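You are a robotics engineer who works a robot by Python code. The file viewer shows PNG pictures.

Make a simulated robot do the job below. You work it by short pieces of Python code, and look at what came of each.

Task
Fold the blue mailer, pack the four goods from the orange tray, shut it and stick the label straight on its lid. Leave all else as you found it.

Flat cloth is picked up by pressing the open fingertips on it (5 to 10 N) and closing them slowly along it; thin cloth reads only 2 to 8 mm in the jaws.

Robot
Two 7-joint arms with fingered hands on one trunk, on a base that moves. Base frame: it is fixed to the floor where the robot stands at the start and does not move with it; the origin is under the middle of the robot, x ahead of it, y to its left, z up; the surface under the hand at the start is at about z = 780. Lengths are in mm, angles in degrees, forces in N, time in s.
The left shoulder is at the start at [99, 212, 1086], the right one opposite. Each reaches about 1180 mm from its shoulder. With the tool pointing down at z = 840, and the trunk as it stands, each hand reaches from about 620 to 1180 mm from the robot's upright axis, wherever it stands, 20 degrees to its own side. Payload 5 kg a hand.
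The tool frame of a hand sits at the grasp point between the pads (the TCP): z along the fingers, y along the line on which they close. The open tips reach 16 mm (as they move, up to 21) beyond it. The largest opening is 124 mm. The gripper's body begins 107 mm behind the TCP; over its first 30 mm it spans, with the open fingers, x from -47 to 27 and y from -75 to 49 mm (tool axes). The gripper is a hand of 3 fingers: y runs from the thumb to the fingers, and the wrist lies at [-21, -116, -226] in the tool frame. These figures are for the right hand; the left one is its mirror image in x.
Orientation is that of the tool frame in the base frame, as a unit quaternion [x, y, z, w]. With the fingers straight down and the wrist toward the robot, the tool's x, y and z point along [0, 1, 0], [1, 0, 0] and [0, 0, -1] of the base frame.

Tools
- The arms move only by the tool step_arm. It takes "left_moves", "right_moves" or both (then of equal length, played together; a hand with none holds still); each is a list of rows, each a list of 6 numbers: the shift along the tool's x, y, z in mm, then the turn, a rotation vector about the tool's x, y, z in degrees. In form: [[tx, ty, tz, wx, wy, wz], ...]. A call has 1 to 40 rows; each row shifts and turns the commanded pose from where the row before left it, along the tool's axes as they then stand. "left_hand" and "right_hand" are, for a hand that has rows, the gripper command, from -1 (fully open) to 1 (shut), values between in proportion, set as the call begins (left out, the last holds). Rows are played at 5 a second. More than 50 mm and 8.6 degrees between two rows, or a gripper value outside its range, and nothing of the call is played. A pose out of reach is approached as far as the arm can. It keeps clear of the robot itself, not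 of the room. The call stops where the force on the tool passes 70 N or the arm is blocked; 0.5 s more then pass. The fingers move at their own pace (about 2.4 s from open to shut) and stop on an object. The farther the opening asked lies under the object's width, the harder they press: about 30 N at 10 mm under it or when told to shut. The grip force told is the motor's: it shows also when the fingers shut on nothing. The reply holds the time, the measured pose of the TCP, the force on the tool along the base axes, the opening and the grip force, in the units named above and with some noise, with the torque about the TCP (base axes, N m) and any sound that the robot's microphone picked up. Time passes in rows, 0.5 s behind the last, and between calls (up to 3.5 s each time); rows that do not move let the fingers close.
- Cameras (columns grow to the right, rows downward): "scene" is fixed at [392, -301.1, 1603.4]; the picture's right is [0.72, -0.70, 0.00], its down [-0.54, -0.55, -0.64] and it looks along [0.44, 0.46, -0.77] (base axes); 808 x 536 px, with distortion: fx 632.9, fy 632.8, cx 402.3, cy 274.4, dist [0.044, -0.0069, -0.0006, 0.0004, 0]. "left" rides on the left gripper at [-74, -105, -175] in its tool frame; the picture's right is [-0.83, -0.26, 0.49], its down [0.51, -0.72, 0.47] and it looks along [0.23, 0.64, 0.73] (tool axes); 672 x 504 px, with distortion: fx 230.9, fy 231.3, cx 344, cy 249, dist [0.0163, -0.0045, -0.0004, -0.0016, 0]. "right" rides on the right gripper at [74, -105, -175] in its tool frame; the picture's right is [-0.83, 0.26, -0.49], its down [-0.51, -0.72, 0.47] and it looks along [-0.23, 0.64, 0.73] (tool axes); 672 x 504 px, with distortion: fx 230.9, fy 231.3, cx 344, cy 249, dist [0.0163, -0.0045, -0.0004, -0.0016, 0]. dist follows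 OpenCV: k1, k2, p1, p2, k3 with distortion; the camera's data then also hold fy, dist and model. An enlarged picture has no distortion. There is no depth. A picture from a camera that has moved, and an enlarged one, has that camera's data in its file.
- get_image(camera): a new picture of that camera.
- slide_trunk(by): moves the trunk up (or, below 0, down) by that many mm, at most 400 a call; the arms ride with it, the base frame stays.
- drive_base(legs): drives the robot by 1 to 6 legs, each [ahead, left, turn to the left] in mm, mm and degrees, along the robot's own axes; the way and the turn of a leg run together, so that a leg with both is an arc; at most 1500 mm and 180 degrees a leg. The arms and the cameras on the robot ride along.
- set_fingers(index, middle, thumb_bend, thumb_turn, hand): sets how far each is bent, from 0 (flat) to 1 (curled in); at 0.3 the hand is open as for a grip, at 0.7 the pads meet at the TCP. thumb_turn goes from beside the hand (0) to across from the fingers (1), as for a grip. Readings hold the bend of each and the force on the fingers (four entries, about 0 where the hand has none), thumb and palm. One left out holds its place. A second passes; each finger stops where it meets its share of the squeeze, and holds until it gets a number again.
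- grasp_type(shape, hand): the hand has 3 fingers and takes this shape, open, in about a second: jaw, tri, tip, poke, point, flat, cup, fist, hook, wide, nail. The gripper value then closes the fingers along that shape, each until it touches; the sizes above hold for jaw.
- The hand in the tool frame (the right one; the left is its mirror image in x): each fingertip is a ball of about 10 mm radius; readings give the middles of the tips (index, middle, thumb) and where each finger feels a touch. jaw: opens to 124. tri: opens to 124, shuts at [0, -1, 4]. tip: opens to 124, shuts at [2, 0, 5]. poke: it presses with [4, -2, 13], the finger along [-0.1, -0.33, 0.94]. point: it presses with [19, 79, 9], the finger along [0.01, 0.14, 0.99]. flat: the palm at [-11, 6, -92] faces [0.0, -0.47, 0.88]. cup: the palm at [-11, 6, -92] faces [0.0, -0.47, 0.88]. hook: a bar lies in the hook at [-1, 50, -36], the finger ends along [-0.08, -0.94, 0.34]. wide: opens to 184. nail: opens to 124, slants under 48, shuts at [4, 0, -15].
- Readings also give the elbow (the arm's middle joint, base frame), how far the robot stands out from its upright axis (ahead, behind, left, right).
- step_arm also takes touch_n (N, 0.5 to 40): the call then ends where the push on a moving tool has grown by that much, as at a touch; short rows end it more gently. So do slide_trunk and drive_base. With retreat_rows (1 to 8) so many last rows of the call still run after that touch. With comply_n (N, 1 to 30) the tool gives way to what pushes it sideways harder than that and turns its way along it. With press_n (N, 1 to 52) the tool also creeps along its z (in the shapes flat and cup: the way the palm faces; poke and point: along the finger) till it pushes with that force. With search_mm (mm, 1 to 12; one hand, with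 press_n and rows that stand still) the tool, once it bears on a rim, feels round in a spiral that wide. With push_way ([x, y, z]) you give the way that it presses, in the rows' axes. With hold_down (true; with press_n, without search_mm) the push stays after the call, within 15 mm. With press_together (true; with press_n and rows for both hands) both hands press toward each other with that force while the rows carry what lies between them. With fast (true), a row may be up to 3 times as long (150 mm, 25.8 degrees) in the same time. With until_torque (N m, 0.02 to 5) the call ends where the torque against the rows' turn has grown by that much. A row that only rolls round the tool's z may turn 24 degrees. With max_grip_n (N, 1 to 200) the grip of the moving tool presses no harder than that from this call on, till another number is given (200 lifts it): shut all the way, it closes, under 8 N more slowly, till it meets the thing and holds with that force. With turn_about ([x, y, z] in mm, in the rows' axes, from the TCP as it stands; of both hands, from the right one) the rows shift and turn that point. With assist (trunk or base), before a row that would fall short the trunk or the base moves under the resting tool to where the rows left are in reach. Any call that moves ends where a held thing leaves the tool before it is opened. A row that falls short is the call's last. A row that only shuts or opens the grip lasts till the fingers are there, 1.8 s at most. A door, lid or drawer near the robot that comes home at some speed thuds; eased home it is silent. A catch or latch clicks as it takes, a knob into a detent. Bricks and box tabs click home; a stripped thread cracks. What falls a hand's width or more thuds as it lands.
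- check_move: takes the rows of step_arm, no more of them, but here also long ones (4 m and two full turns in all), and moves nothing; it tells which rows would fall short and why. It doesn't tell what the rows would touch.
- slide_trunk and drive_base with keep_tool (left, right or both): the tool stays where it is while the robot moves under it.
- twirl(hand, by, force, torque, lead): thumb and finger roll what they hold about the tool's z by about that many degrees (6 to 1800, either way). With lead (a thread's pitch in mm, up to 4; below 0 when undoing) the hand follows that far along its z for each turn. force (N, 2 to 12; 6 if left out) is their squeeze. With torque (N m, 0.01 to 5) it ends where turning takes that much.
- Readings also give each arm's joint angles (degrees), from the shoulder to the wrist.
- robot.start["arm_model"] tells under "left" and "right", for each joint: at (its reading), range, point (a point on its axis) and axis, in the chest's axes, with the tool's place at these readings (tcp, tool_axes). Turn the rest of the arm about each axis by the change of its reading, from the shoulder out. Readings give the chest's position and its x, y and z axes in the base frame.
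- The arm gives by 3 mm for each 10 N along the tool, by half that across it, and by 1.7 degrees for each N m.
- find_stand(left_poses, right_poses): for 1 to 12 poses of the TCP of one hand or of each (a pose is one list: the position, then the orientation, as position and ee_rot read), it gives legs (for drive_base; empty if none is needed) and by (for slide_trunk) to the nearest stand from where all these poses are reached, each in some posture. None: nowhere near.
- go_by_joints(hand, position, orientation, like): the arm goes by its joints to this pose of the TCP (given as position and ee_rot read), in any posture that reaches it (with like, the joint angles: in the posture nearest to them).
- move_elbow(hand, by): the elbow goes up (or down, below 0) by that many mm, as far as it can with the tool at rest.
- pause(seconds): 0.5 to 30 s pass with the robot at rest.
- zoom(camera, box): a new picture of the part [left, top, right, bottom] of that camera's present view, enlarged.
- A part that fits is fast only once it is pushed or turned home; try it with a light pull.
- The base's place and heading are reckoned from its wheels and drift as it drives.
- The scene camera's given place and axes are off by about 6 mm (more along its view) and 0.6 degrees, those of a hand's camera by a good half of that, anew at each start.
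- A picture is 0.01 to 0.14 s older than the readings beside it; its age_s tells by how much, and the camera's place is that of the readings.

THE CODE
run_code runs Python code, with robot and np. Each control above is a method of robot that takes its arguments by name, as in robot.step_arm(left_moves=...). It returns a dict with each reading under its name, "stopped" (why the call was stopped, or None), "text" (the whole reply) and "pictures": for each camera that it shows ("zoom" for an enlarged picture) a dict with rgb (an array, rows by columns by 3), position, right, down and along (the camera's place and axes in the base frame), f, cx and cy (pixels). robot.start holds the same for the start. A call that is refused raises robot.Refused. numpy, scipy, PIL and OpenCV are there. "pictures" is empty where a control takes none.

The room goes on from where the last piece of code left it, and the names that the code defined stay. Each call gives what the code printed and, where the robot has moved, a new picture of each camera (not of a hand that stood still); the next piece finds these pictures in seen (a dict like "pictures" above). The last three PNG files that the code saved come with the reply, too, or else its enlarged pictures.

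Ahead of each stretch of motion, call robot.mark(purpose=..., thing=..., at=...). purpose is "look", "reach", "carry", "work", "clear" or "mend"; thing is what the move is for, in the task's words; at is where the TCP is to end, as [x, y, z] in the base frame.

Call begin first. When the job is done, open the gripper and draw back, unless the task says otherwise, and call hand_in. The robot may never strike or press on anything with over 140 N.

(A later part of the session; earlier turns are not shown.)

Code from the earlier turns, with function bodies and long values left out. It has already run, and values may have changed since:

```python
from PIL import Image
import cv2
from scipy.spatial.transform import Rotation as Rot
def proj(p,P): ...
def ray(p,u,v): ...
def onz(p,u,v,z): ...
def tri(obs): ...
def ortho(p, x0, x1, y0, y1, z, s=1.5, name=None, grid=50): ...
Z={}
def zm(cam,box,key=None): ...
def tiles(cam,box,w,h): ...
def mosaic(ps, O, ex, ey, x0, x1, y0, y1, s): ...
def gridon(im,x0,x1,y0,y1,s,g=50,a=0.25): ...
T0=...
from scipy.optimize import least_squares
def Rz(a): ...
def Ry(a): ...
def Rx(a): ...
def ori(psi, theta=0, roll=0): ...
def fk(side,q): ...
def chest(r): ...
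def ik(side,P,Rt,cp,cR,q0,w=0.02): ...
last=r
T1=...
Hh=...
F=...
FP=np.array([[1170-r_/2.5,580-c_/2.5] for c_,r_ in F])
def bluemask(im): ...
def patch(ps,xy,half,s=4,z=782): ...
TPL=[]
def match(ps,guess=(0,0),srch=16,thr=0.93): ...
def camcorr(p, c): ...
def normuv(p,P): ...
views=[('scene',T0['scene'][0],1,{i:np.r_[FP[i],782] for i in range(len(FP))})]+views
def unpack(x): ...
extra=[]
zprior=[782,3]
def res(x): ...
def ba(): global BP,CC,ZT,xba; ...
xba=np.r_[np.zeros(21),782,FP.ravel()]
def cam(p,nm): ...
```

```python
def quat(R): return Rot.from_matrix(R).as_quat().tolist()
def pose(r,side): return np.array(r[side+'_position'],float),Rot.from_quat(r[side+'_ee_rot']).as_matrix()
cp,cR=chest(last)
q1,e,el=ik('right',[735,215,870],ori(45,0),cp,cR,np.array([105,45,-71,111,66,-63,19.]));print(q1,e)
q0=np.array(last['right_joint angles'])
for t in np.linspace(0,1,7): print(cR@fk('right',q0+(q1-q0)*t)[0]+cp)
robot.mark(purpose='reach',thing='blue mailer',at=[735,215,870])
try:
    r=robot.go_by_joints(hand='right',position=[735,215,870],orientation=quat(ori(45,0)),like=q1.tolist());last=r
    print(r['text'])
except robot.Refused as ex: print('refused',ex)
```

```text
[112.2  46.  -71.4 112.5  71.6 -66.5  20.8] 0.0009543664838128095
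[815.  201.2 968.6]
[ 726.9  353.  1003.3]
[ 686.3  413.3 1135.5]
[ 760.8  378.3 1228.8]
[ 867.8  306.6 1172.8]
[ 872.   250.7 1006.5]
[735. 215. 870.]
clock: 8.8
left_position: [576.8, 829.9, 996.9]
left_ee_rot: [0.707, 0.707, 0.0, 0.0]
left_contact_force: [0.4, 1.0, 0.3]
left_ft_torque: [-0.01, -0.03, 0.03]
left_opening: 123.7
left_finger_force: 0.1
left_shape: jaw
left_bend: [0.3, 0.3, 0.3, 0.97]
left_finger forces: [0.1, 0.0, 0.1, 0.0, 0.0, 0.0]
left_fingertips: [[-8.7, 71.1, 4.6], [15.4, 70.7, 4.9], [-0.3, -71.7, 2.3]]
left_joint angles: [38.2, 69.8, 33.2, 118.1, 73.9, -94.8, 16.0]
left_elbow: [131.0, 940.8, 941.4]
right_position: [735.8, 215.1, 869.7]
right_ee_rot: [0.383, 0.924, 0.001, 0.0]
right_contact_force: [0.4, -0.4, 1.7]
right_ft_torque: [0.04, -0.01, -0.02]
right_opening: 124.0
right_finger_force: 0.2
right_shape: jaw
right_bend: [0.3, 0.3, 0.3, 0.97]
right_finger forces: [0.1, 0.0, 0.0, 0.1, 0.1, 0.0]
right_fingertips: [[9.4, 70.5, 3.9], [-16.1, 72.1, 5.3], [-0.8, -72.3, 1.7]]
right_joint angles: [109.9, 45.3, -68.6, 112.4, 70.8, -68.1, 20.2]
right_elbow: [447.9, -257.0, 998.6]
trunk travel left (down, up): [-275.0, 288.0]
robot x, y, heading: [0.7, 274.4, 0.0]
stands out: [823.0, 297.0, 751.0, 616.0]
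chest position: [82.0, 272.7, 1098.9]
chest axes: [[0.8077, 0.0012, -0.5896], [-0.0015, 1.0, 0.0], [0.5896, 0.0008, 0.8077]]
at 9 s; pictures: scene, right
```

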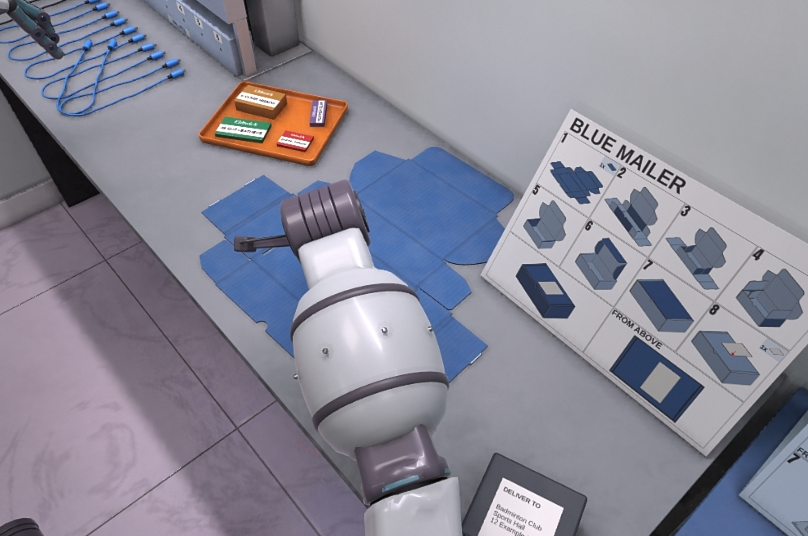

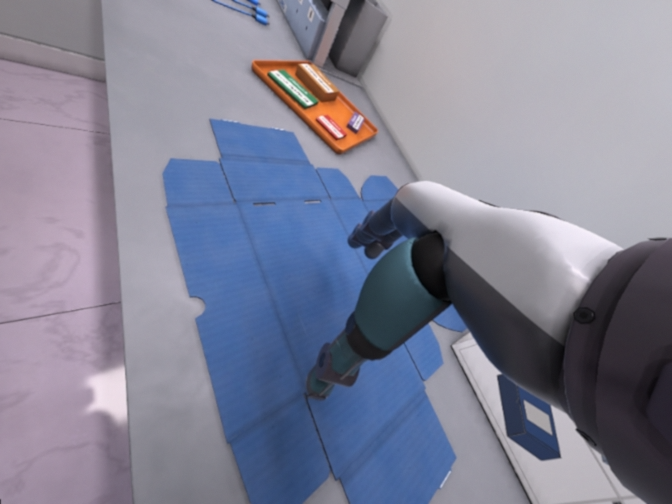

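```python
T2=tiles('right',[140,100,476,504],112,84)
o=match(T2,guess=np.array([-7,1]));print(len(o));views.append(('right',T2[0],1,o));ba()
print((BP-FP).mean(0))
from scipy.spatial.transform import Slerp
from scipy.interpolate import PchipInterpolator
def curve(wps):
    # smooth curve through (P,R) waypoints, parameter = effort
    P=np.array([w[0] for w in wps],float);Rs=Rot.from_matrix(np.array([w[1] for w in wps]))
    d=[max(np.linalg.norm(P[i+1]-P[i]),np.degrees((Rs[i].inv()*Rs[i+1]).magnitude())*5.5,1e-3) for i in range(len(P)-1)]
    s=np.r_[0,np.cumsum(d)];L=s[-1];s=s/L
    f=PchipInterpolator(s,P,axis=0) if len(P)>2 else (lambda t:P[0]+np.outer(t,P[1]-P[0]))
    sl=Slerp(s,Rs)
    return (lambda t:(f(np.clip(t,0,1)),sl(np.clip(t,0,1)).as_matrix())),L
def torows(Ps,Rs):
    rows=[]
    for i in range(len(Ps)-1):
        rows.append(np.r_[Rs[i].T@(Ps[i+1]-Ps[i]),np.degrees(Rot.from_matrix(Rs[i].T@Rs[i+1]).as_rotvec())].tolist())
    return rows
def plan(step=35,n=None,ease=True,start=None,**tg):
    cs={s:curve([(start or {}).get(s) or pose(last,s)]+list(w)) for s,w in tg.items()}
    if n is None: n=max(1,int(np.ceil(max(c[1] for c in cs.values())/step)))
    while True:
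        t=np.linspace(0,1,n+1)
        if ease and n>3: t=0.55*t+0.45*(3*t*t-2*t**3)
        out={s+'_moves':torows(*c[0](t)) for s,c in cs.items()}
        if all(np.linalg.norm(r_[:3])<49.5 and np.linalg.norm(r_[3:])<8.5 for v in out.values() for r_ in v): return out
        n+=1
def show(r,sides=('left','right')):
    print('t',r['clock'],'stopped:',r['stopped'])
    for s in sides:
        P,R=pose(r,s);y=R[:,1];z=R[:,2]
        print(s,P,'y',np.round(y,2).tolist(),'z',np.round(z,2).tolist(),'F',r[s+'_contact_force'],'open',r[s+'_opening'],'ff',r[s+'_finger forces'],'q',np.round(r[s+'_joint angles']).tolist())
        print('    tips',[np.round(P+R@np.array(t),1).tolist() for t in r[s+'_fingertips']],'bend',r[s+'_bend'])
    for l in r['text'].split('\n'):
        if not l.startswith(('left_','right_','clock','trunk','robot x','stands','chest')): print('  >',l)
def go(step=35,n=None,ease=True,start=None,left=None,right=None,quiet=False,hold=0,**kw):
    global last
    tg={s:w for s,w in (('left',left),('right',right)) if w is not None}
    mv=plan(step,n,ease,start,**tg)
    for k in mv: mv[k]+= [[0]*6]*hold
    last=robot.step_arm(**mv,**kw)
    if not quiet: show(last,tuple(tg))
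    return last
def chk(step=35,n=None,**tg):
    print(robot.check_move(**plan(step,n,**tg))['text'])
def tips(side,r=None):
    r=r or last;P,R=pose(r,side);return np.array([P+R@np.array(t) for t in r[side+'_fingertips']])
def gv(opening): return 1-2*opening/124.
chk(left=[([850,620,930],ori(10,-5)),([1035,418,850],ori(20,-10))],right=[([735,215,810],ori(45,0))])
```

```text
20
{'scene': [-5.44, -4.4, -2.68, -0.4, -0.08, -0.3], 'left': [0.68, -4.09, 1.61, -0.39, -0.08, 0.27], 'right': [-0.09, -0.41, -1.91, 0.09, -0.33, -0.35]} [-0.1 -0.2 -0. ] 780.4553214530775 1.347365055083595
[-8.   2.1]
every row is in reach
left fingertips at the last pose, as now bent (base frame): [[1105.0, 435.0, 835.0], [1097.0, 458.0, 834.0], [970.0, 395.0, 862.0]]
right fingertips at the last pose, as now bent (base frame): [[779.0, 272.0, 806.0], [797.0, 255.0, 805.0], [684.0, 164.0, 809.0]]
at 9 s; pictures: scene, 144_zoom.png, 145_zoom.png, 146_zoom.png
```

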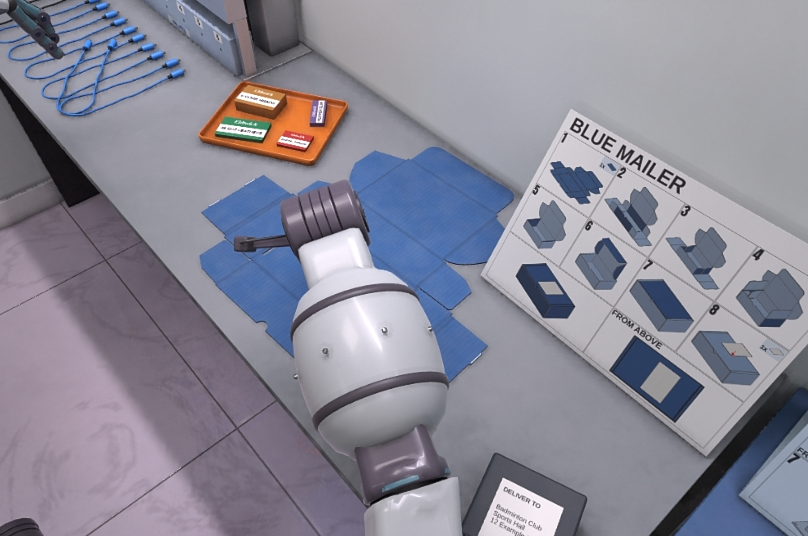

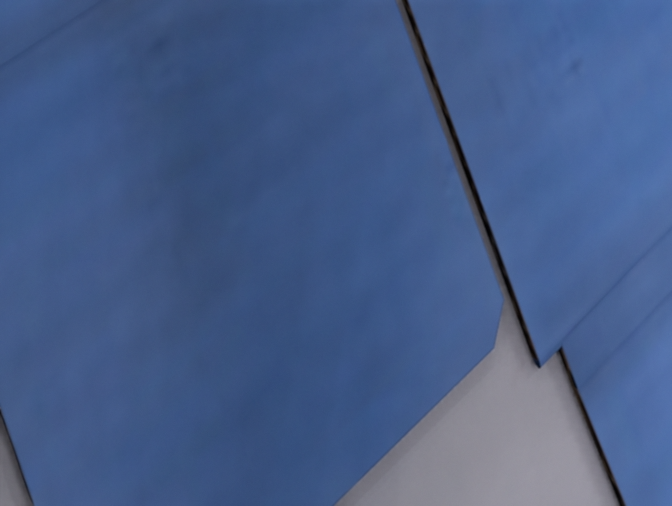

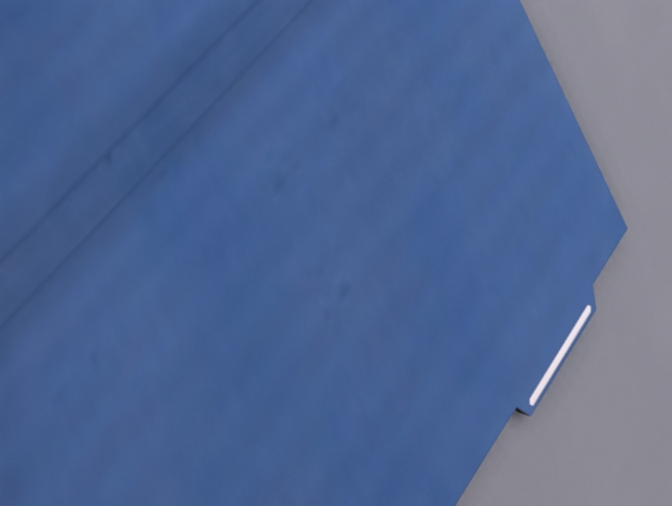

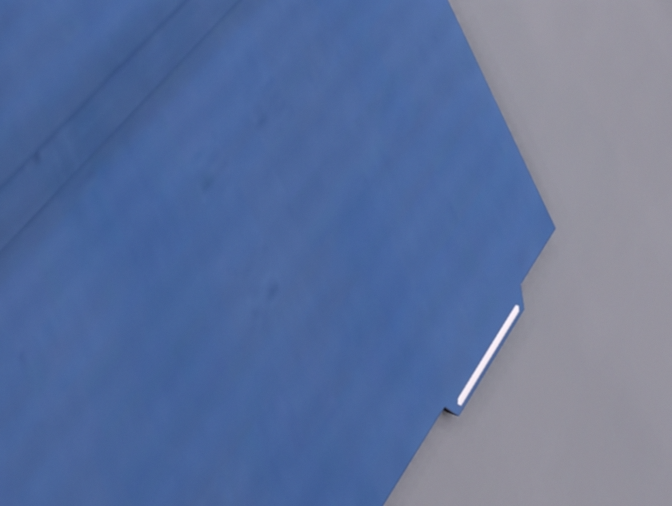

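```python
robot.mark(purpose='reach',thing='blue mailer',at=[1030,418,825])
last=robot.grasp_type(shape='nail',hand='left')
r=go(left=[([850,610,925],ori(10,-5)),([1030,418,825],ori(20,-10))],right=[([735,215,812],ori(45,0))],left_hand=gv(42),right_hand=gv(60))
print(r['left_fingertips'],r['right_fingertips'])
```

```text
t 14.7 stopped: None
left [1031.2  419.6  827.1] y [0.92, 0.34, -0.18] z [-0.17, -0.06, -0.98] F [0.2, 0.1, -0.4] open 43.5 ff [0.0, 0.0, 0.1, 0.1, 0.1, 0.0] q [108.0, 13.0, -44.0, 52.0, 30.0, -88.0, 42.0]
    tips [[1063.5, 428.5, 836.3], [1032.1, 433.9, 883.4], [1005.6, 408.3, 849.6]] bend [0.67, 0.93, 0.48, 1.0]
right [735.8 214.9 812.4] y [0.71, 0.71, -0.0] z [-0.0, 0.0, -1.0] F [0.4, 0.2, -0.9] open 59.7 ff [0.1, 0.1, 0.0, 0.0, 0.0, 0.0] q [106.0, 46.0, -71.0, 112.0, 67.0, -64.0, 20.0]
    tips [[757.9, 248.0, 807.4], [774.0, 232.6, 807.6], [707.3, 185.6, 807.7]] bend [0.51, 0.51, 0.51, 1.0]
  > left joints allow a turn about the tool's z of: [70.0, -40.0]
  > right joints allow a turn about the tool's z of: [140.0, -190.0]
[[-2.9, 31.2, -15.0], [13.0, -4.3, -56.5], [-1.8, -31.5, -17.2]] [[7.7, 39.0, 5.0], [-14.5, 39.5, 4.7], [-0.5, -40.9, 4.7]]
at 15 s; pictures: scene, right, left
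```

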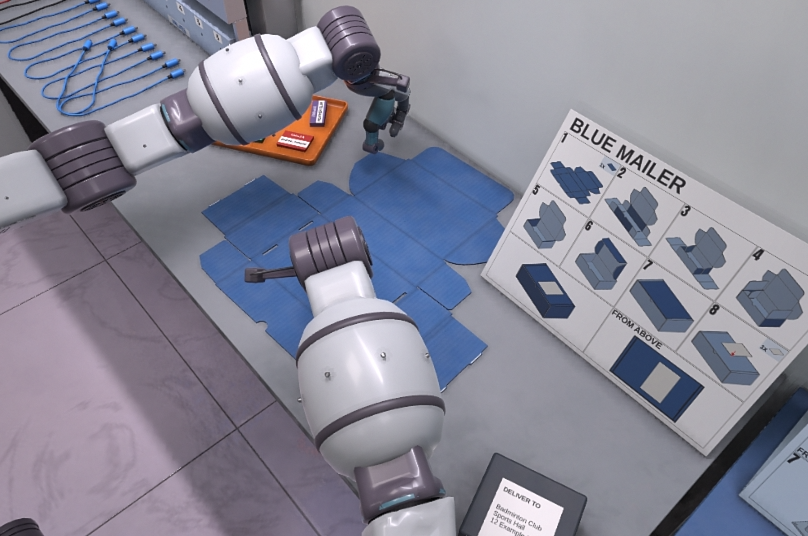

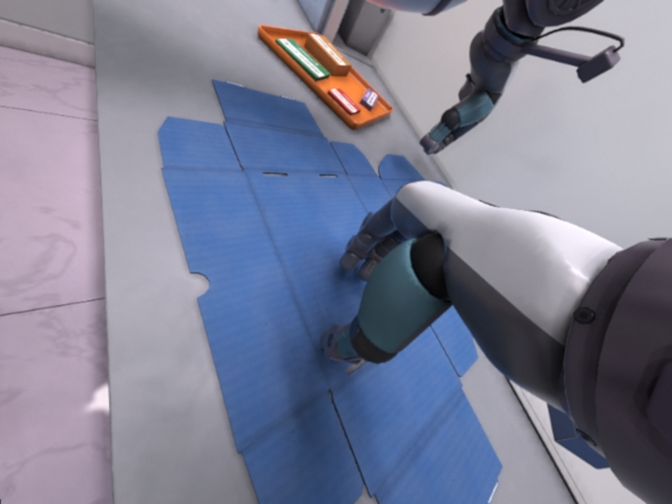

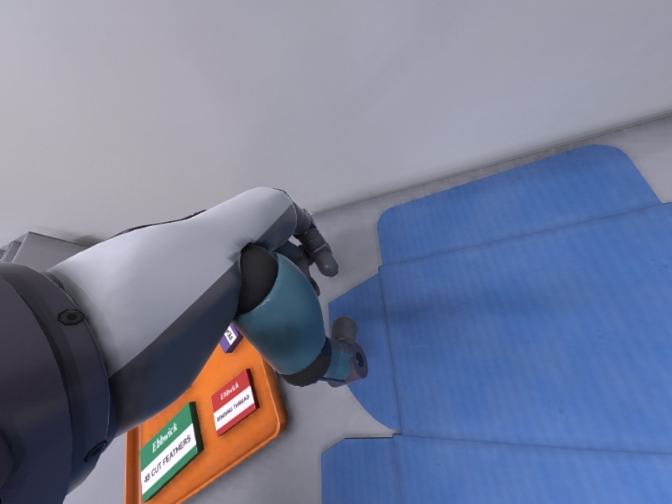

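```python
T3=tiles('left',[300,130,672,504],112,84)
o=match(T3,guess=np.array([-7,1]));print(len(o));views.append(('left',T3[0],1,o))
T3r=tiles('right',[140,70,476,420],112,84)
o=match(T3r,guess=np.array([-7,1]));print(len(o));views.append(('right',T3r[0],1,o));ba()
print((BP-FP).mean(0))
a=zm('scene',[340,80,430,160],'n1');b=zm('left',[280,205,392,289],'n2');c=zm('right',[400,90,512,174],'n3')
def draw(p,nm,pts,rad=10,name=None,col=(255,255,0)):
    q=cam(p,nm);im=np.ascontiguousarray(p['rgb']).copy()
    for P in pts:
        u,v=proj(q,P)[0];d=(np.array(P)-q['position'])@q['along']
        cv2.circle(im,(int(u),int(v)),max(1,int(rad*q['f']/d)),col,1);cv2.circle(im,(int(u),int(v)),2,col,-1)
    if name: Image.fromarray(im).save(name)
    return im
tl=tips('left')
draw(a,'scene',tl,name='a.png');draw(b,'left',tl,name='b.png');draw(c,'right',tl,name='c.png')
```

```text
4
16
{'scene': [-7.98, -2.07, -1.15, -0.26, 0.02, -0.31], 'left': [1.28, -5.17, 1.08, -0.43, -0.14, 0.31], 'right': [0.11, 0.16, -2.22, 0.1, -0.35, -0.24]} [ 0.1 -0.5 -0. ] 781.0588194728541 1.4811017545161174
[-8.3  2.2]
at 15 s; pictures: a.png, b.png, c.png
```

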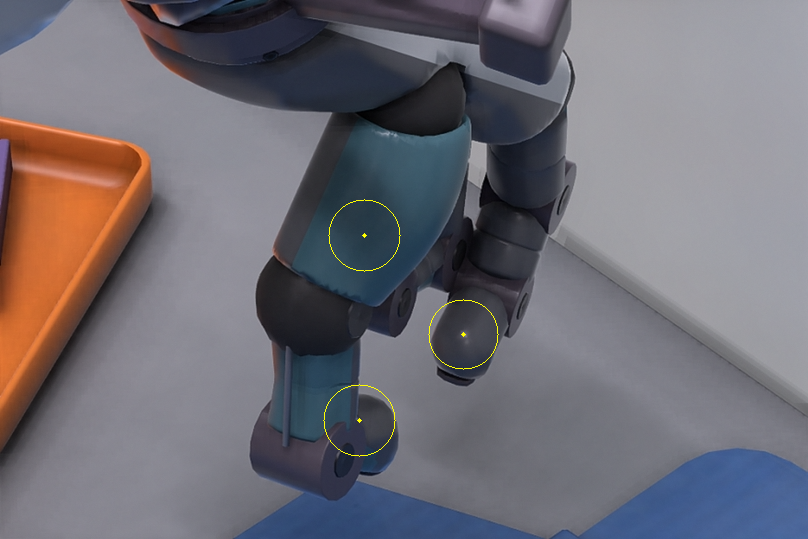

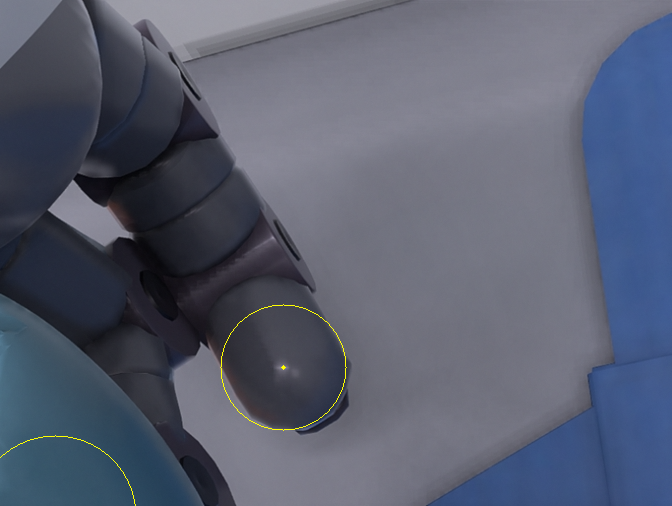

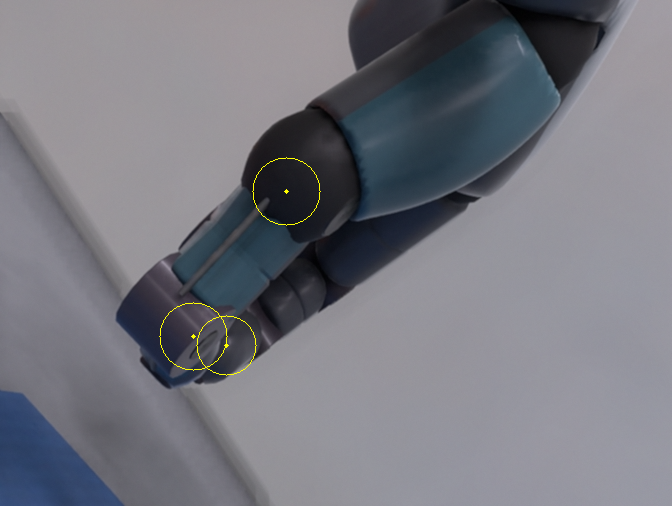

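```python
robot.mark(purpose='work',thing='blue mailer',at=[735,215,796])
last=robot.step_arm(right_moves=[[0,0,5,0,0,0],[0,0,4,0,0,0]]+[[0]*6]*5,press_n=16,hold_down=True)
show(last);print(last['text'])
# the flap's far edge as the left camera sees it
TT=[cam(p,'left') for p in T3]
im=mosaic(TT,[0,0,782],[1,0,0],[0,1,0],1000,1110,370,480,6)
Image.fromarray(gridon(im,1000,1110,370,480,6,10)).save('a.png')
print(BP[10],BP[11])
```

```text
t 16.2 stopped: None
left [1030.6  418.1  826.6] y [0.92, 0.34, -0.18] z [-0.16, -0.07, -0.98] F [-0.1, -1.0, 0.1] open 43.5 ff [0.0, 0.1, 0.0, 0.0, 0.0, 0.1] q [107.0, 13.0, -44.0, 52.0, 30.0, -88.0, 42.0]
    tips [[1062.9, 427.0, 835.9], [1031.4, 432.5, 882.9], [1005.0, 406.8, 849.1]] bend [0.67, 0.93, 0.48, 1.0]
right [734.4 213.4 799.2] y [0.71, 0.71, -0.0] z [-0.0, 0.0, -1.0] F [1.0, -0.7, 14.8] open 60.5 ff [4.2, 1.2, 0.0, 0.0, 9.7, 0.1] q [105.0, 46.0, -71.0, 112.0, 66.0, -63.0, 20.0]
    tips [[755.3, 247.9, 794.3], [772.6, 231.1, 794.4], [705.7, 184.2, 795.2]] bend [0.51, 0.51, 0.5, 1.0]
  > right joints allow a turn about the tool's z of: [140.0, -190.0]
clock: 16.2
left_position: [1030.6, 418.1, 826.6]
left_ee_rot: [0.569, 0.817, -0.074, -0.049]
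left_contact_force: [-0.1, -1.0, 0.1]
left_mean force: [-0.07, -0.13, 0.37]
left_ft_torque: [0.0, 0.04, 0.04]
left_opening: 43.5
left_finger_force: 0.0
left_shape: nail
left_bend: [0.67, 0.93, 0.48, 1.0]
left_finger forces: [0.0, 0.1, 0.0, 0.0, 0.0, 0.1]
left_fingertips: [[-2.9, 31.2, -15.0], [13.0, -4.3, -56.5], [-1.8, -31.5, -17.2]]
left_joint angles: [107.4, 12.9, -44.3, 51.7, 29.9, -87.5, 42.2]
left_elbow: [556.0, 569.3, 957.9]
right_position: [734.4, 213.4, 799.2]
right_ee_rot: [0.382, 0.924, 0.0, -0.001]
right_contact_force: [1.0, -0.7, 14.8]
right_mean force: [0.69, -1.06, 16.69]
right_still pressing with: 16
right_ft_torque: [-0.11, 0.21, -0.01]
right_opening: 60.5
right_finger_force: 0.1
right_shape: jaw
right_bend: [0.51, 0.51, 0.5, 1.0]
right_finger forces: [4.2, 1.2, 0.0, 0.0, 9.7, 0.1]
right_fingertips: [[9.5, 39.2, 4.9], [-14.5, 39.5, 4.7], [-0.3, -40.9, 4.0]]
right_touch: [[13.9, 42.6, 16.3], [-11.3, 38.1, 16.1], [4.7, -46.2, 16.0]]
right_joint angles: [104.6, 45.6, -71.0, 111.7, 65.5, -63.3, 19.8]
right_elbow: [437.3, -254.8, 965.1]
right joints allow a turn about the tool's z of: [140.0, -190.0]
trunk travel left (down, up): [-275.0, 288.0]
robot x, y, heading: [0.7, 274.4, 0.0]
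stands out: [1119.0, 298.0, 389.0, 616.0]
chest position: [82.0, 273.8, 1098.1]
chest axes: [[0.8083, 0.0012, -0.5887], [-0.0015, 1.0, 0.0], [0.5887, 0.0009, 0.8083]]
[1039.4  459.3] [1071.6  394.6]
at 16 s; pictures: scene, right, a.png
```

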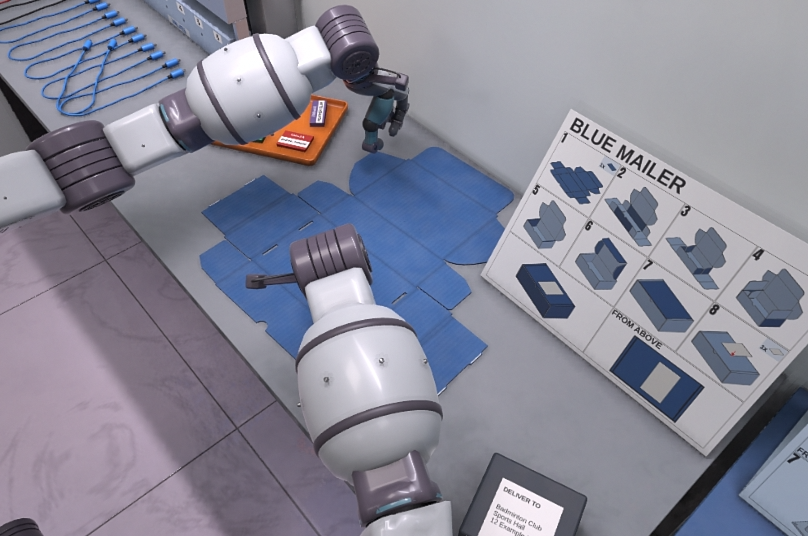

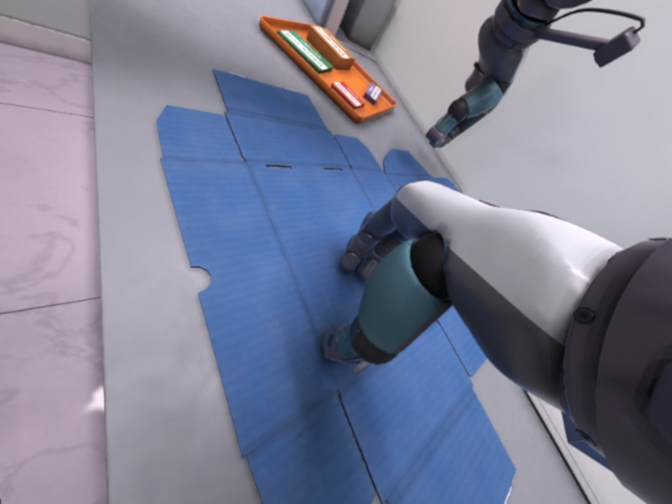

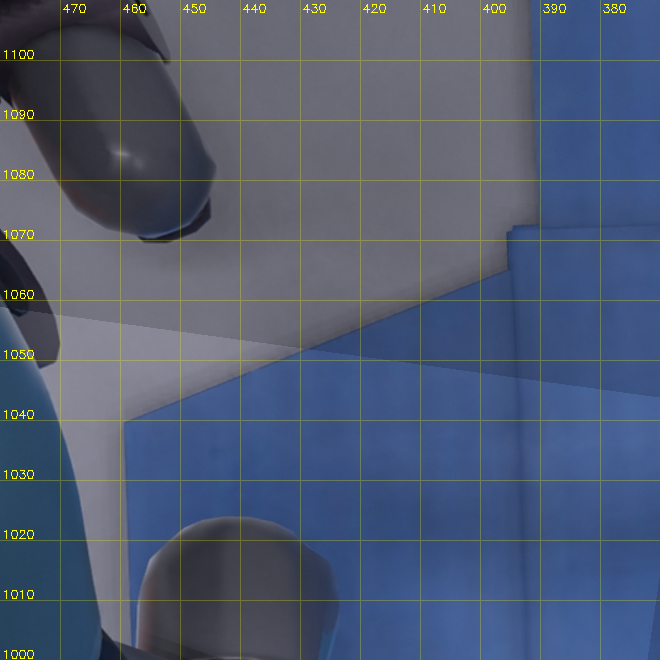

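```python
Pl,Rl=pose(r,'left')
A=cam(Z['n1'],'scene');B=cam(Z['n2'],'left')
for nm,a_,b_ in (('DIP pin',(523,312),(287,240)),('PIP pin',(567,197),(188,72)),('nail tip',(457,383),(325,427)),('ball',(461,340),(288,367))):
    X,e=tri([(A,*a_),(B,*b_)]);print(nm,Rl.T@(X-Pl),e)
zprior=[783,0.5];ba()
```

```text
DIP pin [ -9.3  57.  -12.5] [array([-1.7, -0.2]), array([ 1.9, -2.1])]
PIP pin [-15.8  66.3 -46.4] [array([-1.7,  0.2]), array([ 1.6, -2.8])]
nail tip [-2.6 26.9 -2. ] [array([-4.8, -1.5]), array([ 6.9, -5.5])]
ball [ -1.9  33.2 -12. ] [array([1.2, 0.4]), array([-1.8,  1.5])]
{'scene': [-8.02, -3.14, -2.72, -0.25, 0.02, -0.32], 'left': [0.44, -5.8, -0.43, -0.44, -0.15, 0.3], 'right': [0.96, -0.63, -3.61, 0.11, -0.35, -0.25]} [ 0.  -0.5 -0. ] 782.8340822784353 1.4806101996774694
at 16 s; pictures: none, as the robot has not moved
```

```python
P0,R0l=pose(robot.start,'left')
A0=cam(Z['h1'],'scene');B0=cam(Z['h2'],'left')
pp={}
for nm,a_,b_ in (('DIP pin',(524,328),(328,268)),('PIP pin',(482,283),(256,207))):
    X,e=tri([(A0,*a_),(B0,*b_)]);pp[nm]=R0l.T@(X-P0);print(nm,pp[nm],e)
print(robot.start['left_fingertips'])
draw(Z['h1'],'scene',tips('left',robot.start),name='a.png');draw(Z['h2'],'left',tips('left',robot.start),name='b.png')
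B=cam(Z['n2'],'left');c0=Rl.T@(B['position']-Pl)
for nm,b_ in (('DIP',(287,240)),('PIP',(188,72)),('nail',(325,427))):
    d=Rl.T@ray(B,*b_)
    print(nm,[np.round(c0+d*(x-c0[0])/d[0],1).tolist() for x in ((-8,-10,-12,-14,-16,-18) if nm!='nail' else (-2,-3,-4,-5))])
```

```text
DIP pin [-18.6  61.3 -16.2] [array([-0.2,  1.2]), array([-2.4, -1.8])]
PIP pin [-21.   51.3 -45. ] [array([-0.1,  1.3]), array([-2.8, -1.9])]
[[-8.7, 71.1, 4.6], [15.4, 70.7, 4.9], [-0.3, -71.7, 2.3]]
DIP [[-8.0, 58.3, -12.5], [-10.0, 53.6, -17.3], [-12.0, 49.0, -22.1], [-14.0, 44.3, -27.0], [-16.0, 39.6, -31.8], [-18.0, 35.0, -36.6]]
PIP [[-8.0, 85.7, -32.8], [-10.0, 80.2, -37.1], [-12.0, 74.8, -41.3], [-14.0, 69.3, -45.5], [-16.0, 63.8, -49.7], [-18.0, 58.3, -54.0]]
nail [[-2.0, 24.8, -6.0], [-3.0, 23.1, -8.3], [-4.0, 21.4, -10.6], [-5.0, 19.7, -12.9]]
at 16 s; pictures: a.png, b.png
```

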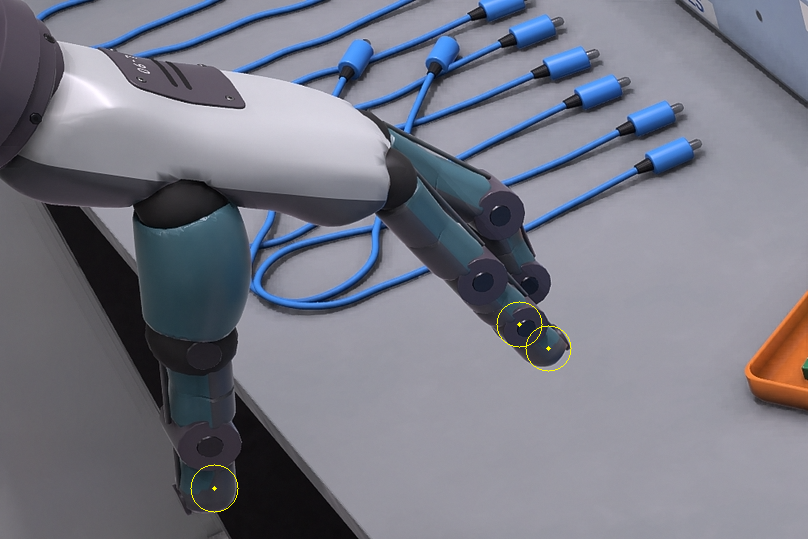

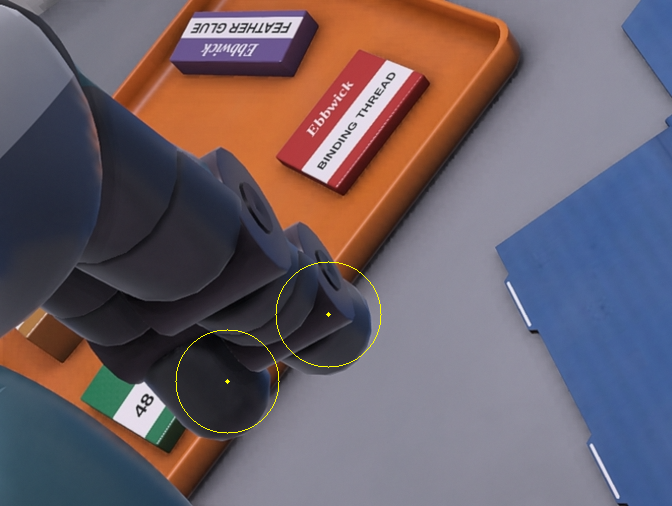

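```python
def tcp_for(tip_world,R,tip_tool): return np.array(tip_world,float)-R@np.array(tip_tool,float)
def touchpts(side,r=None):
    r=r or last;P,R=pose(r,side)
    return [np.round(P+R@np.array(t),1).tolist() for t in r.get(side+'_touch',[]) if t is not None and len(t)==3]
Rn=ori(21,-4);it=last['left_fingertips'][0]
Pn=tcp_for([1071.5,417,797],Rn,it)
robot.mark(purpose='reach',thing='blue mailer',at=Pn.tolist())
go(left=[(Pn,Rn)],step=12,quiet=True)
last=robot.step_arm(left_moves=[[0]*6]*5,press_n=3)
show(last);print(last.get('left_touch'),touchpts('left'),last['left_mean force'],last['left_fingertips'])
b=zm('left',[280,215,392,299],'n2');a=zm('scene',[350,110,440,170],'n1')
```

```text
t 18.9 stopped: None
left [1042.1  408.6  778.3] y [0.93, 0.35, -0.06] z [-0.06, -0.02, -1.0] F [0.2, -0.4, 0.1] open 43.5 ff [0.0, 0.0, 0.1, 0.1, 0.0, 0.0] q [103.0, 13.0, -46.0, 54.0, 24.0, -81.0, 46.0]
    tips [[1073.2, 417.1, 791.2], [1037.1, 420.2, 835.0], [1014.4, 396.1, 797.5]] bend [0.67, 0.93, 0.48, 1.0]
right [734.5 213.2 799.3] y [0.7, 0.71, 0.0] z [0.0, 0.0, -1.0] F [0.0, -2.0, 16.5] open 60.1 ff [3.9, 2.2, 0.1, 0.0, 9.8, 0.0] q [105.0, 46.0, -71.0, 112.0, 66.0, -63.0, 20.0]
    tips [[756.0, 247.8, 794.7], [773.8, 230.3, 794.7], [705.5, 183.8, 795.3]] bend [0.51, 0.51, 0.51, 1.0]
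  > left joints allow a turn about the tool's z of: [80.0, -50.0]
None [] [0.18, 0.08, -0.03] [[-2.9, 31.2, -15.0], [13.0, -4.3, -56.5], [-1.8, -31.5, -17.2]]
at 19 s; pictures: scene, left, 199_zoom.png, 200_zoom.png
```

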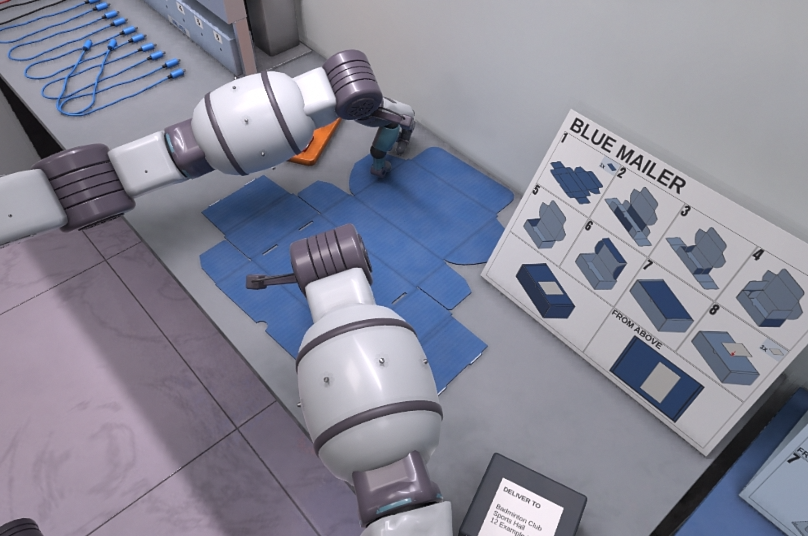

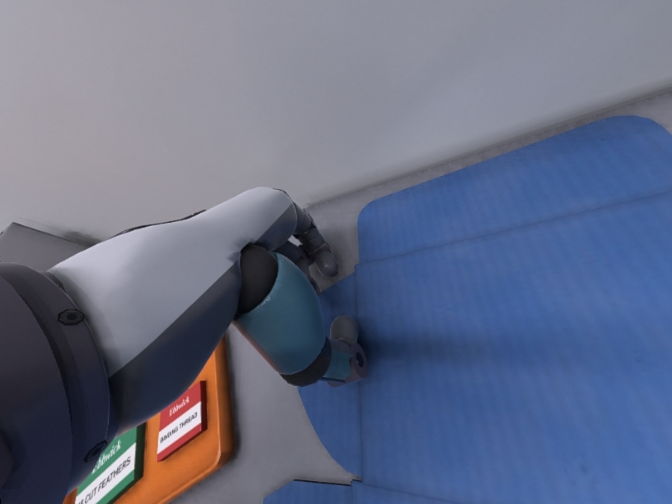

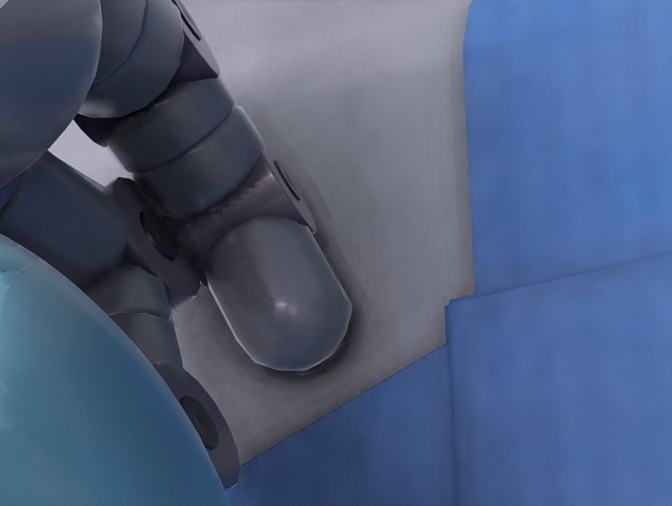

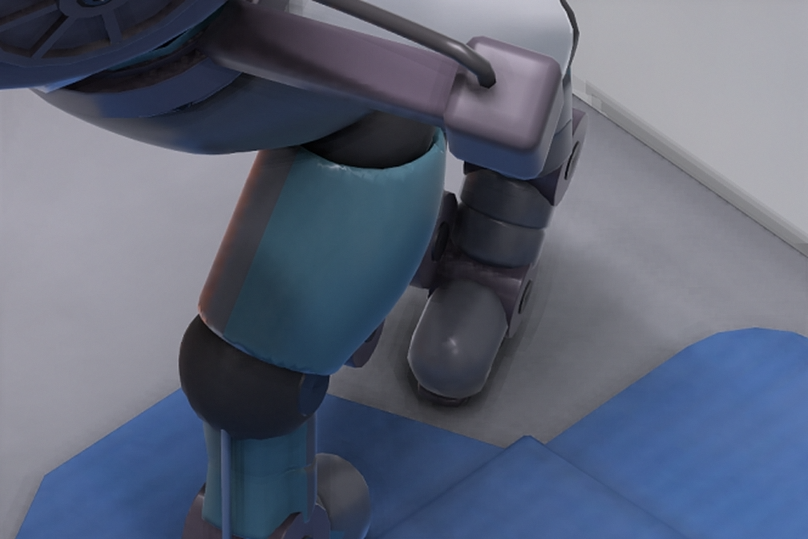

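```python
robot.mark(purpose='work',thing='blue mailer',at=[1036,406,777])
Pl,Rl=pose(last,'left');dn=np.array([-np.cos(np.radians(21)),-np.sin(np.radians(21)),0])
def rowsw(side,ds):
    R=pose(last,side)[1];return [np.r_[R.T@np.array(d,float),0,0,0].tolist() for d in ds]
def rep(side):
    show(last,(side,));print('touch tool',last.get(side+'_touch'),'world',touchpts(side),'mean',last.get(side+'_mean force'),'tips',last[side+'_fingertips'])
last=robot.step_arm(left_moves=rowsw('left',[[0,0,0]]*2+[dn*1.5]*3+[[0,0,0]]*2),press_n=3)
rep('left')
b=zm('left',[280,215,392,299],'n2');a=zm('scene',[350,110,440,170],'n1')
```

```text
t 20.8 stopped: None
left [1036.1  405.6  777.6] y [0.93, 0.35, -0.06] z [-0.06, -0.02, -1.0] F [-0.5, 0.5, 2.0] open 42.4 ff [2.5, 0.0, 0.0, 0.1, 0.0, 0.0] q [102.0, 13.0, -46.0, 56.0, 24.0, -82.0, 47.0]
    tips [[1067.8, 413.0, 791.3], [1030.9, 417.4, 834.3], [1008.3, 393.2, 796.7]] bend [0.67, 0.93, 0.48, 1.0]
  > left joints allow a turn about the tool's z of: [80.0, -50.0]
touch tool [[-8.0, 26.2, -3.9], None, None] world [[1063.6, 407.4, 779.8]] mean [0.49, 0.73, 3.31] tips [[-4.2, 31.3, -15.7], [13.0, -4.3, -56.5], [-1.8, -31.5, -17.2]]
at 21 s; pictures: scene, left, 203_zoom.png, 204_zoom.png
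```

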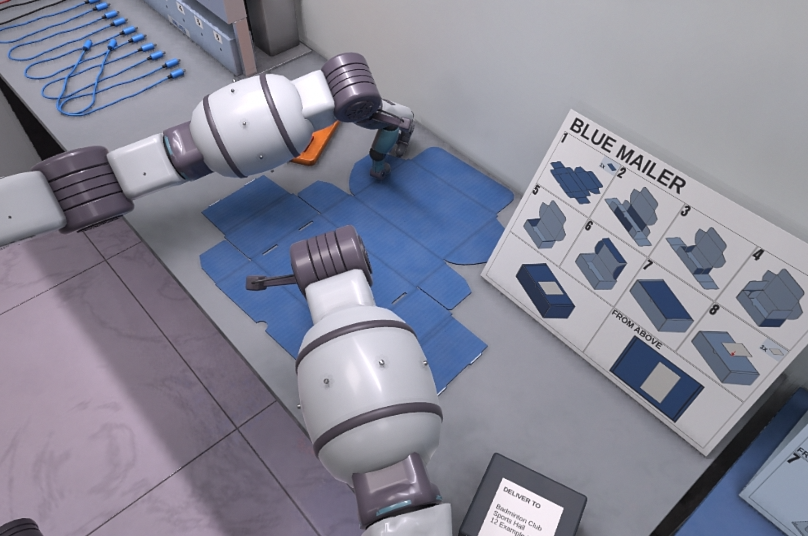

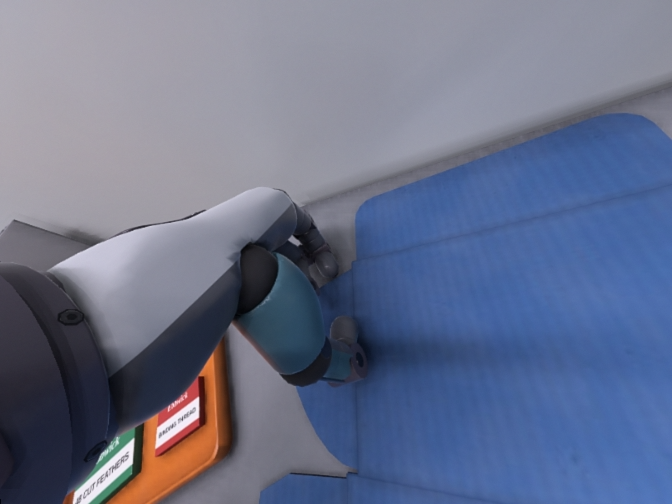

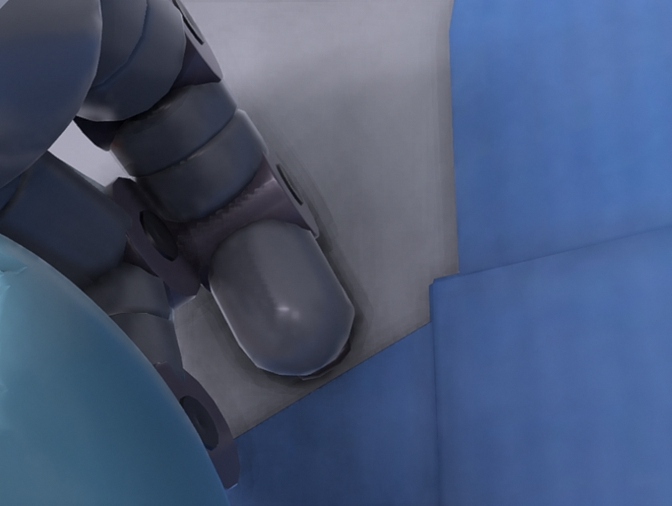

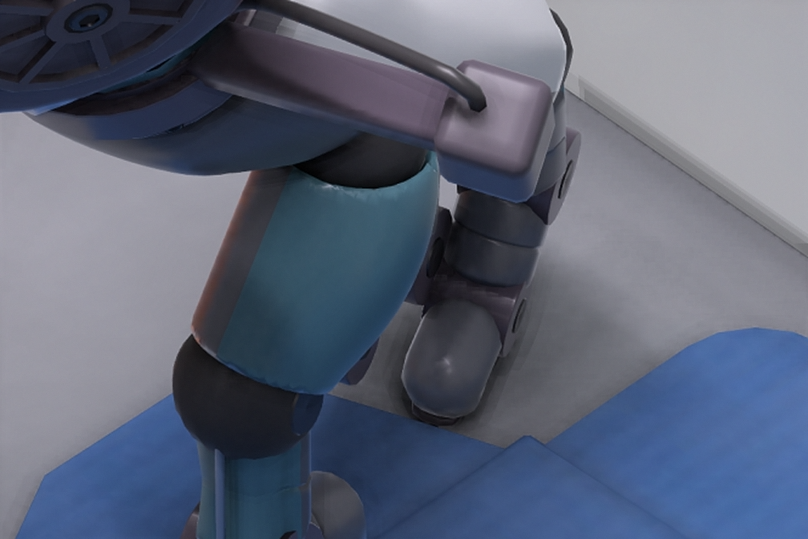

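```python
last=robot.step_arm(left_moves=rowsw('left',[dn*1.3]*6+[[0,0,0]]*2),press_n=3)
rep('left');print(last['right_mean force'])
b=zm('left',[280,215,392,299],'n2');a=zm('scene',[350,110,440,170],'n1')
```

```text
t 22.9 stopped: None
left [1031.2  403.9  778.1] y [0.93, 0.35, -0.06] z [-0.06, -0.02, -1.0] F [6.5, 2.2, 3.2] open 45.9 ff [9.2, 0.0, 0.0, 0.0, 0.0, 0.0] q [102.0, 14.0, -46.0, 58.0, 24.0, -83.0, 48.0]
    tips [[1063.4, 412.7, 790.2], [1026.0, 415.7, 834.8], [1003.4, 391.5, 797.2]] bend [0.64, 0.93, 0.48, 1.0]
  > left joints allow a turn about the tool's z of: [80.0, -50.0]
touch tool [[-1.4, 27.6, -4.7], None, None] world [[1057.8, 412.4, 781.1]] mean [5.05, 0.92, 3.65] tips [[-3.1, 32.4, -14.2], [13.0, -4.3, -56.5], [-1.8, -31.5, -17.2]]
[0.54, -0.69, 15.71]
at 23 s; pictures: scene, left, 207_zoom.png, 208_zoom.png
```

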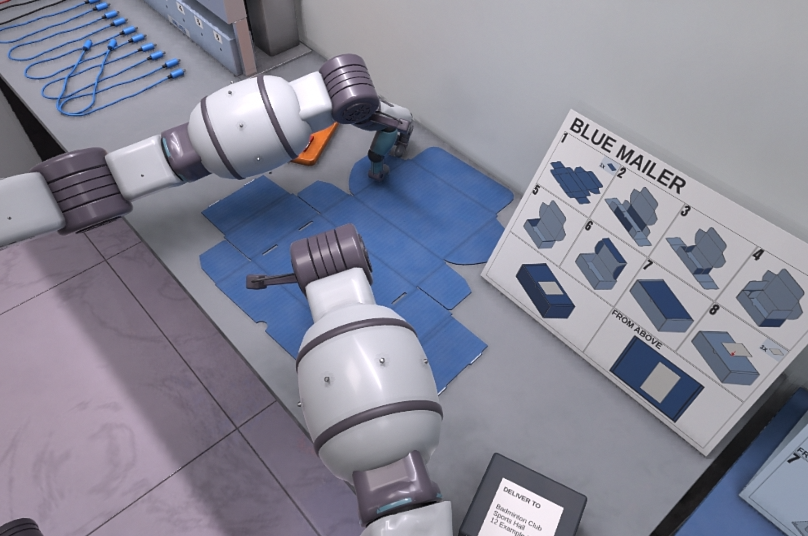

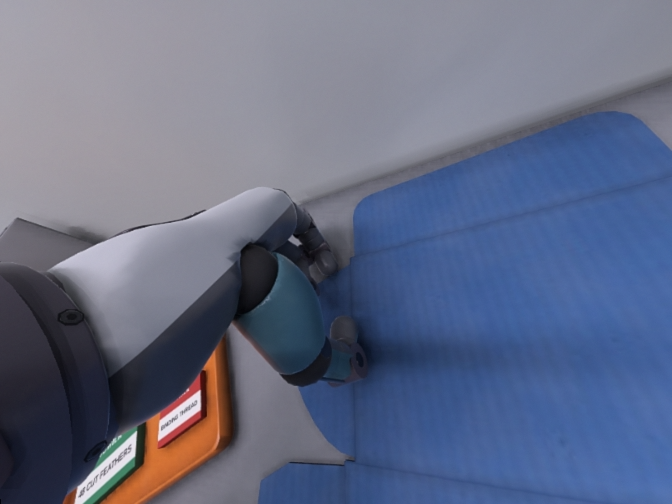

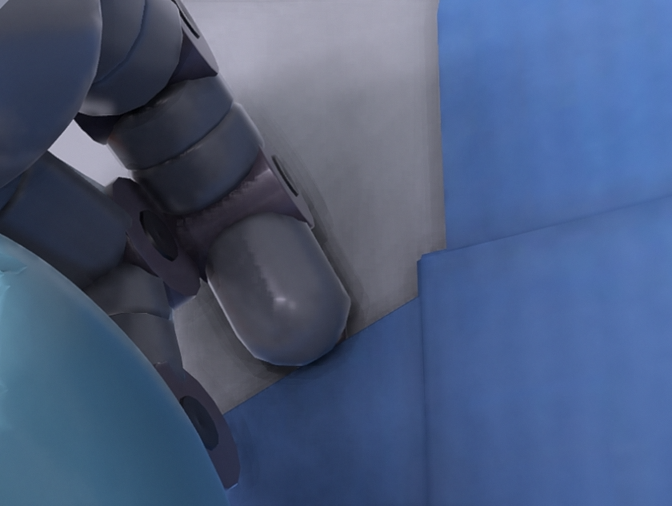

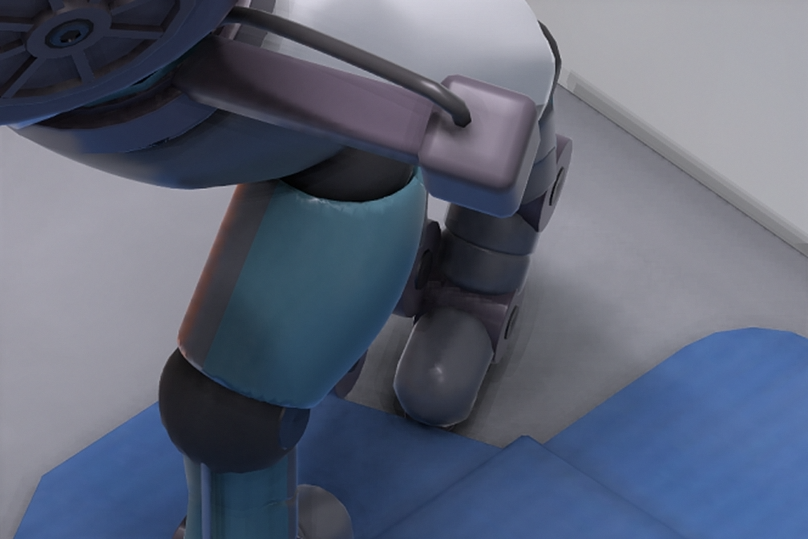

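```python
last=robot.step_arm(left_moves=rowsw('left',[[0,0,1.5]]*2+[[0,0,2.8]]*4+[[0,0,0]]*2))
rep('left');print(last['right_mean force'])
b=zm('left',[280,215,392,299],'n2');a=zm('scene',[330,110,480,210],'n1')
```

```text
t 24.7 stopped: None
left [1031.3  406.   791.8] y [0.93, 0.35, -0.06] z [-0.06, -0.02, -1.0] F [7.4, 2.8, -0.2] open 42.8 ff [9.1, 0.1, 0.1, 0.0, 0.1, 0.0] q [103.0, 14.0, -46.0, 58.0, 24.0, -84.0, 47.0]
    tips [[1063.5, 413.9, 804.2], [1026.2, 417.5, 848.6], [1003.6, 393.5, 810.9]] bend [0.66, 0.93, 0.48, 1.0]
  > left joints allow a turn about the tool's z of: [80.0, -50.0]
touch tool [[3.1, 26.0, -5.7], None, None] world [[1054.8, 418.1, 795.9]] mean [7.8, 4.28, 0.0] tips [[-3.9, 32.1, -14.5], [13.0, -4.3, -56.5], [-1.8, -31.5, -17.2]]
[-2.17, -2.83, 16.64]
at 25 s; pictures: scene, left, 211_zoom.png, 212_zoom.png
```

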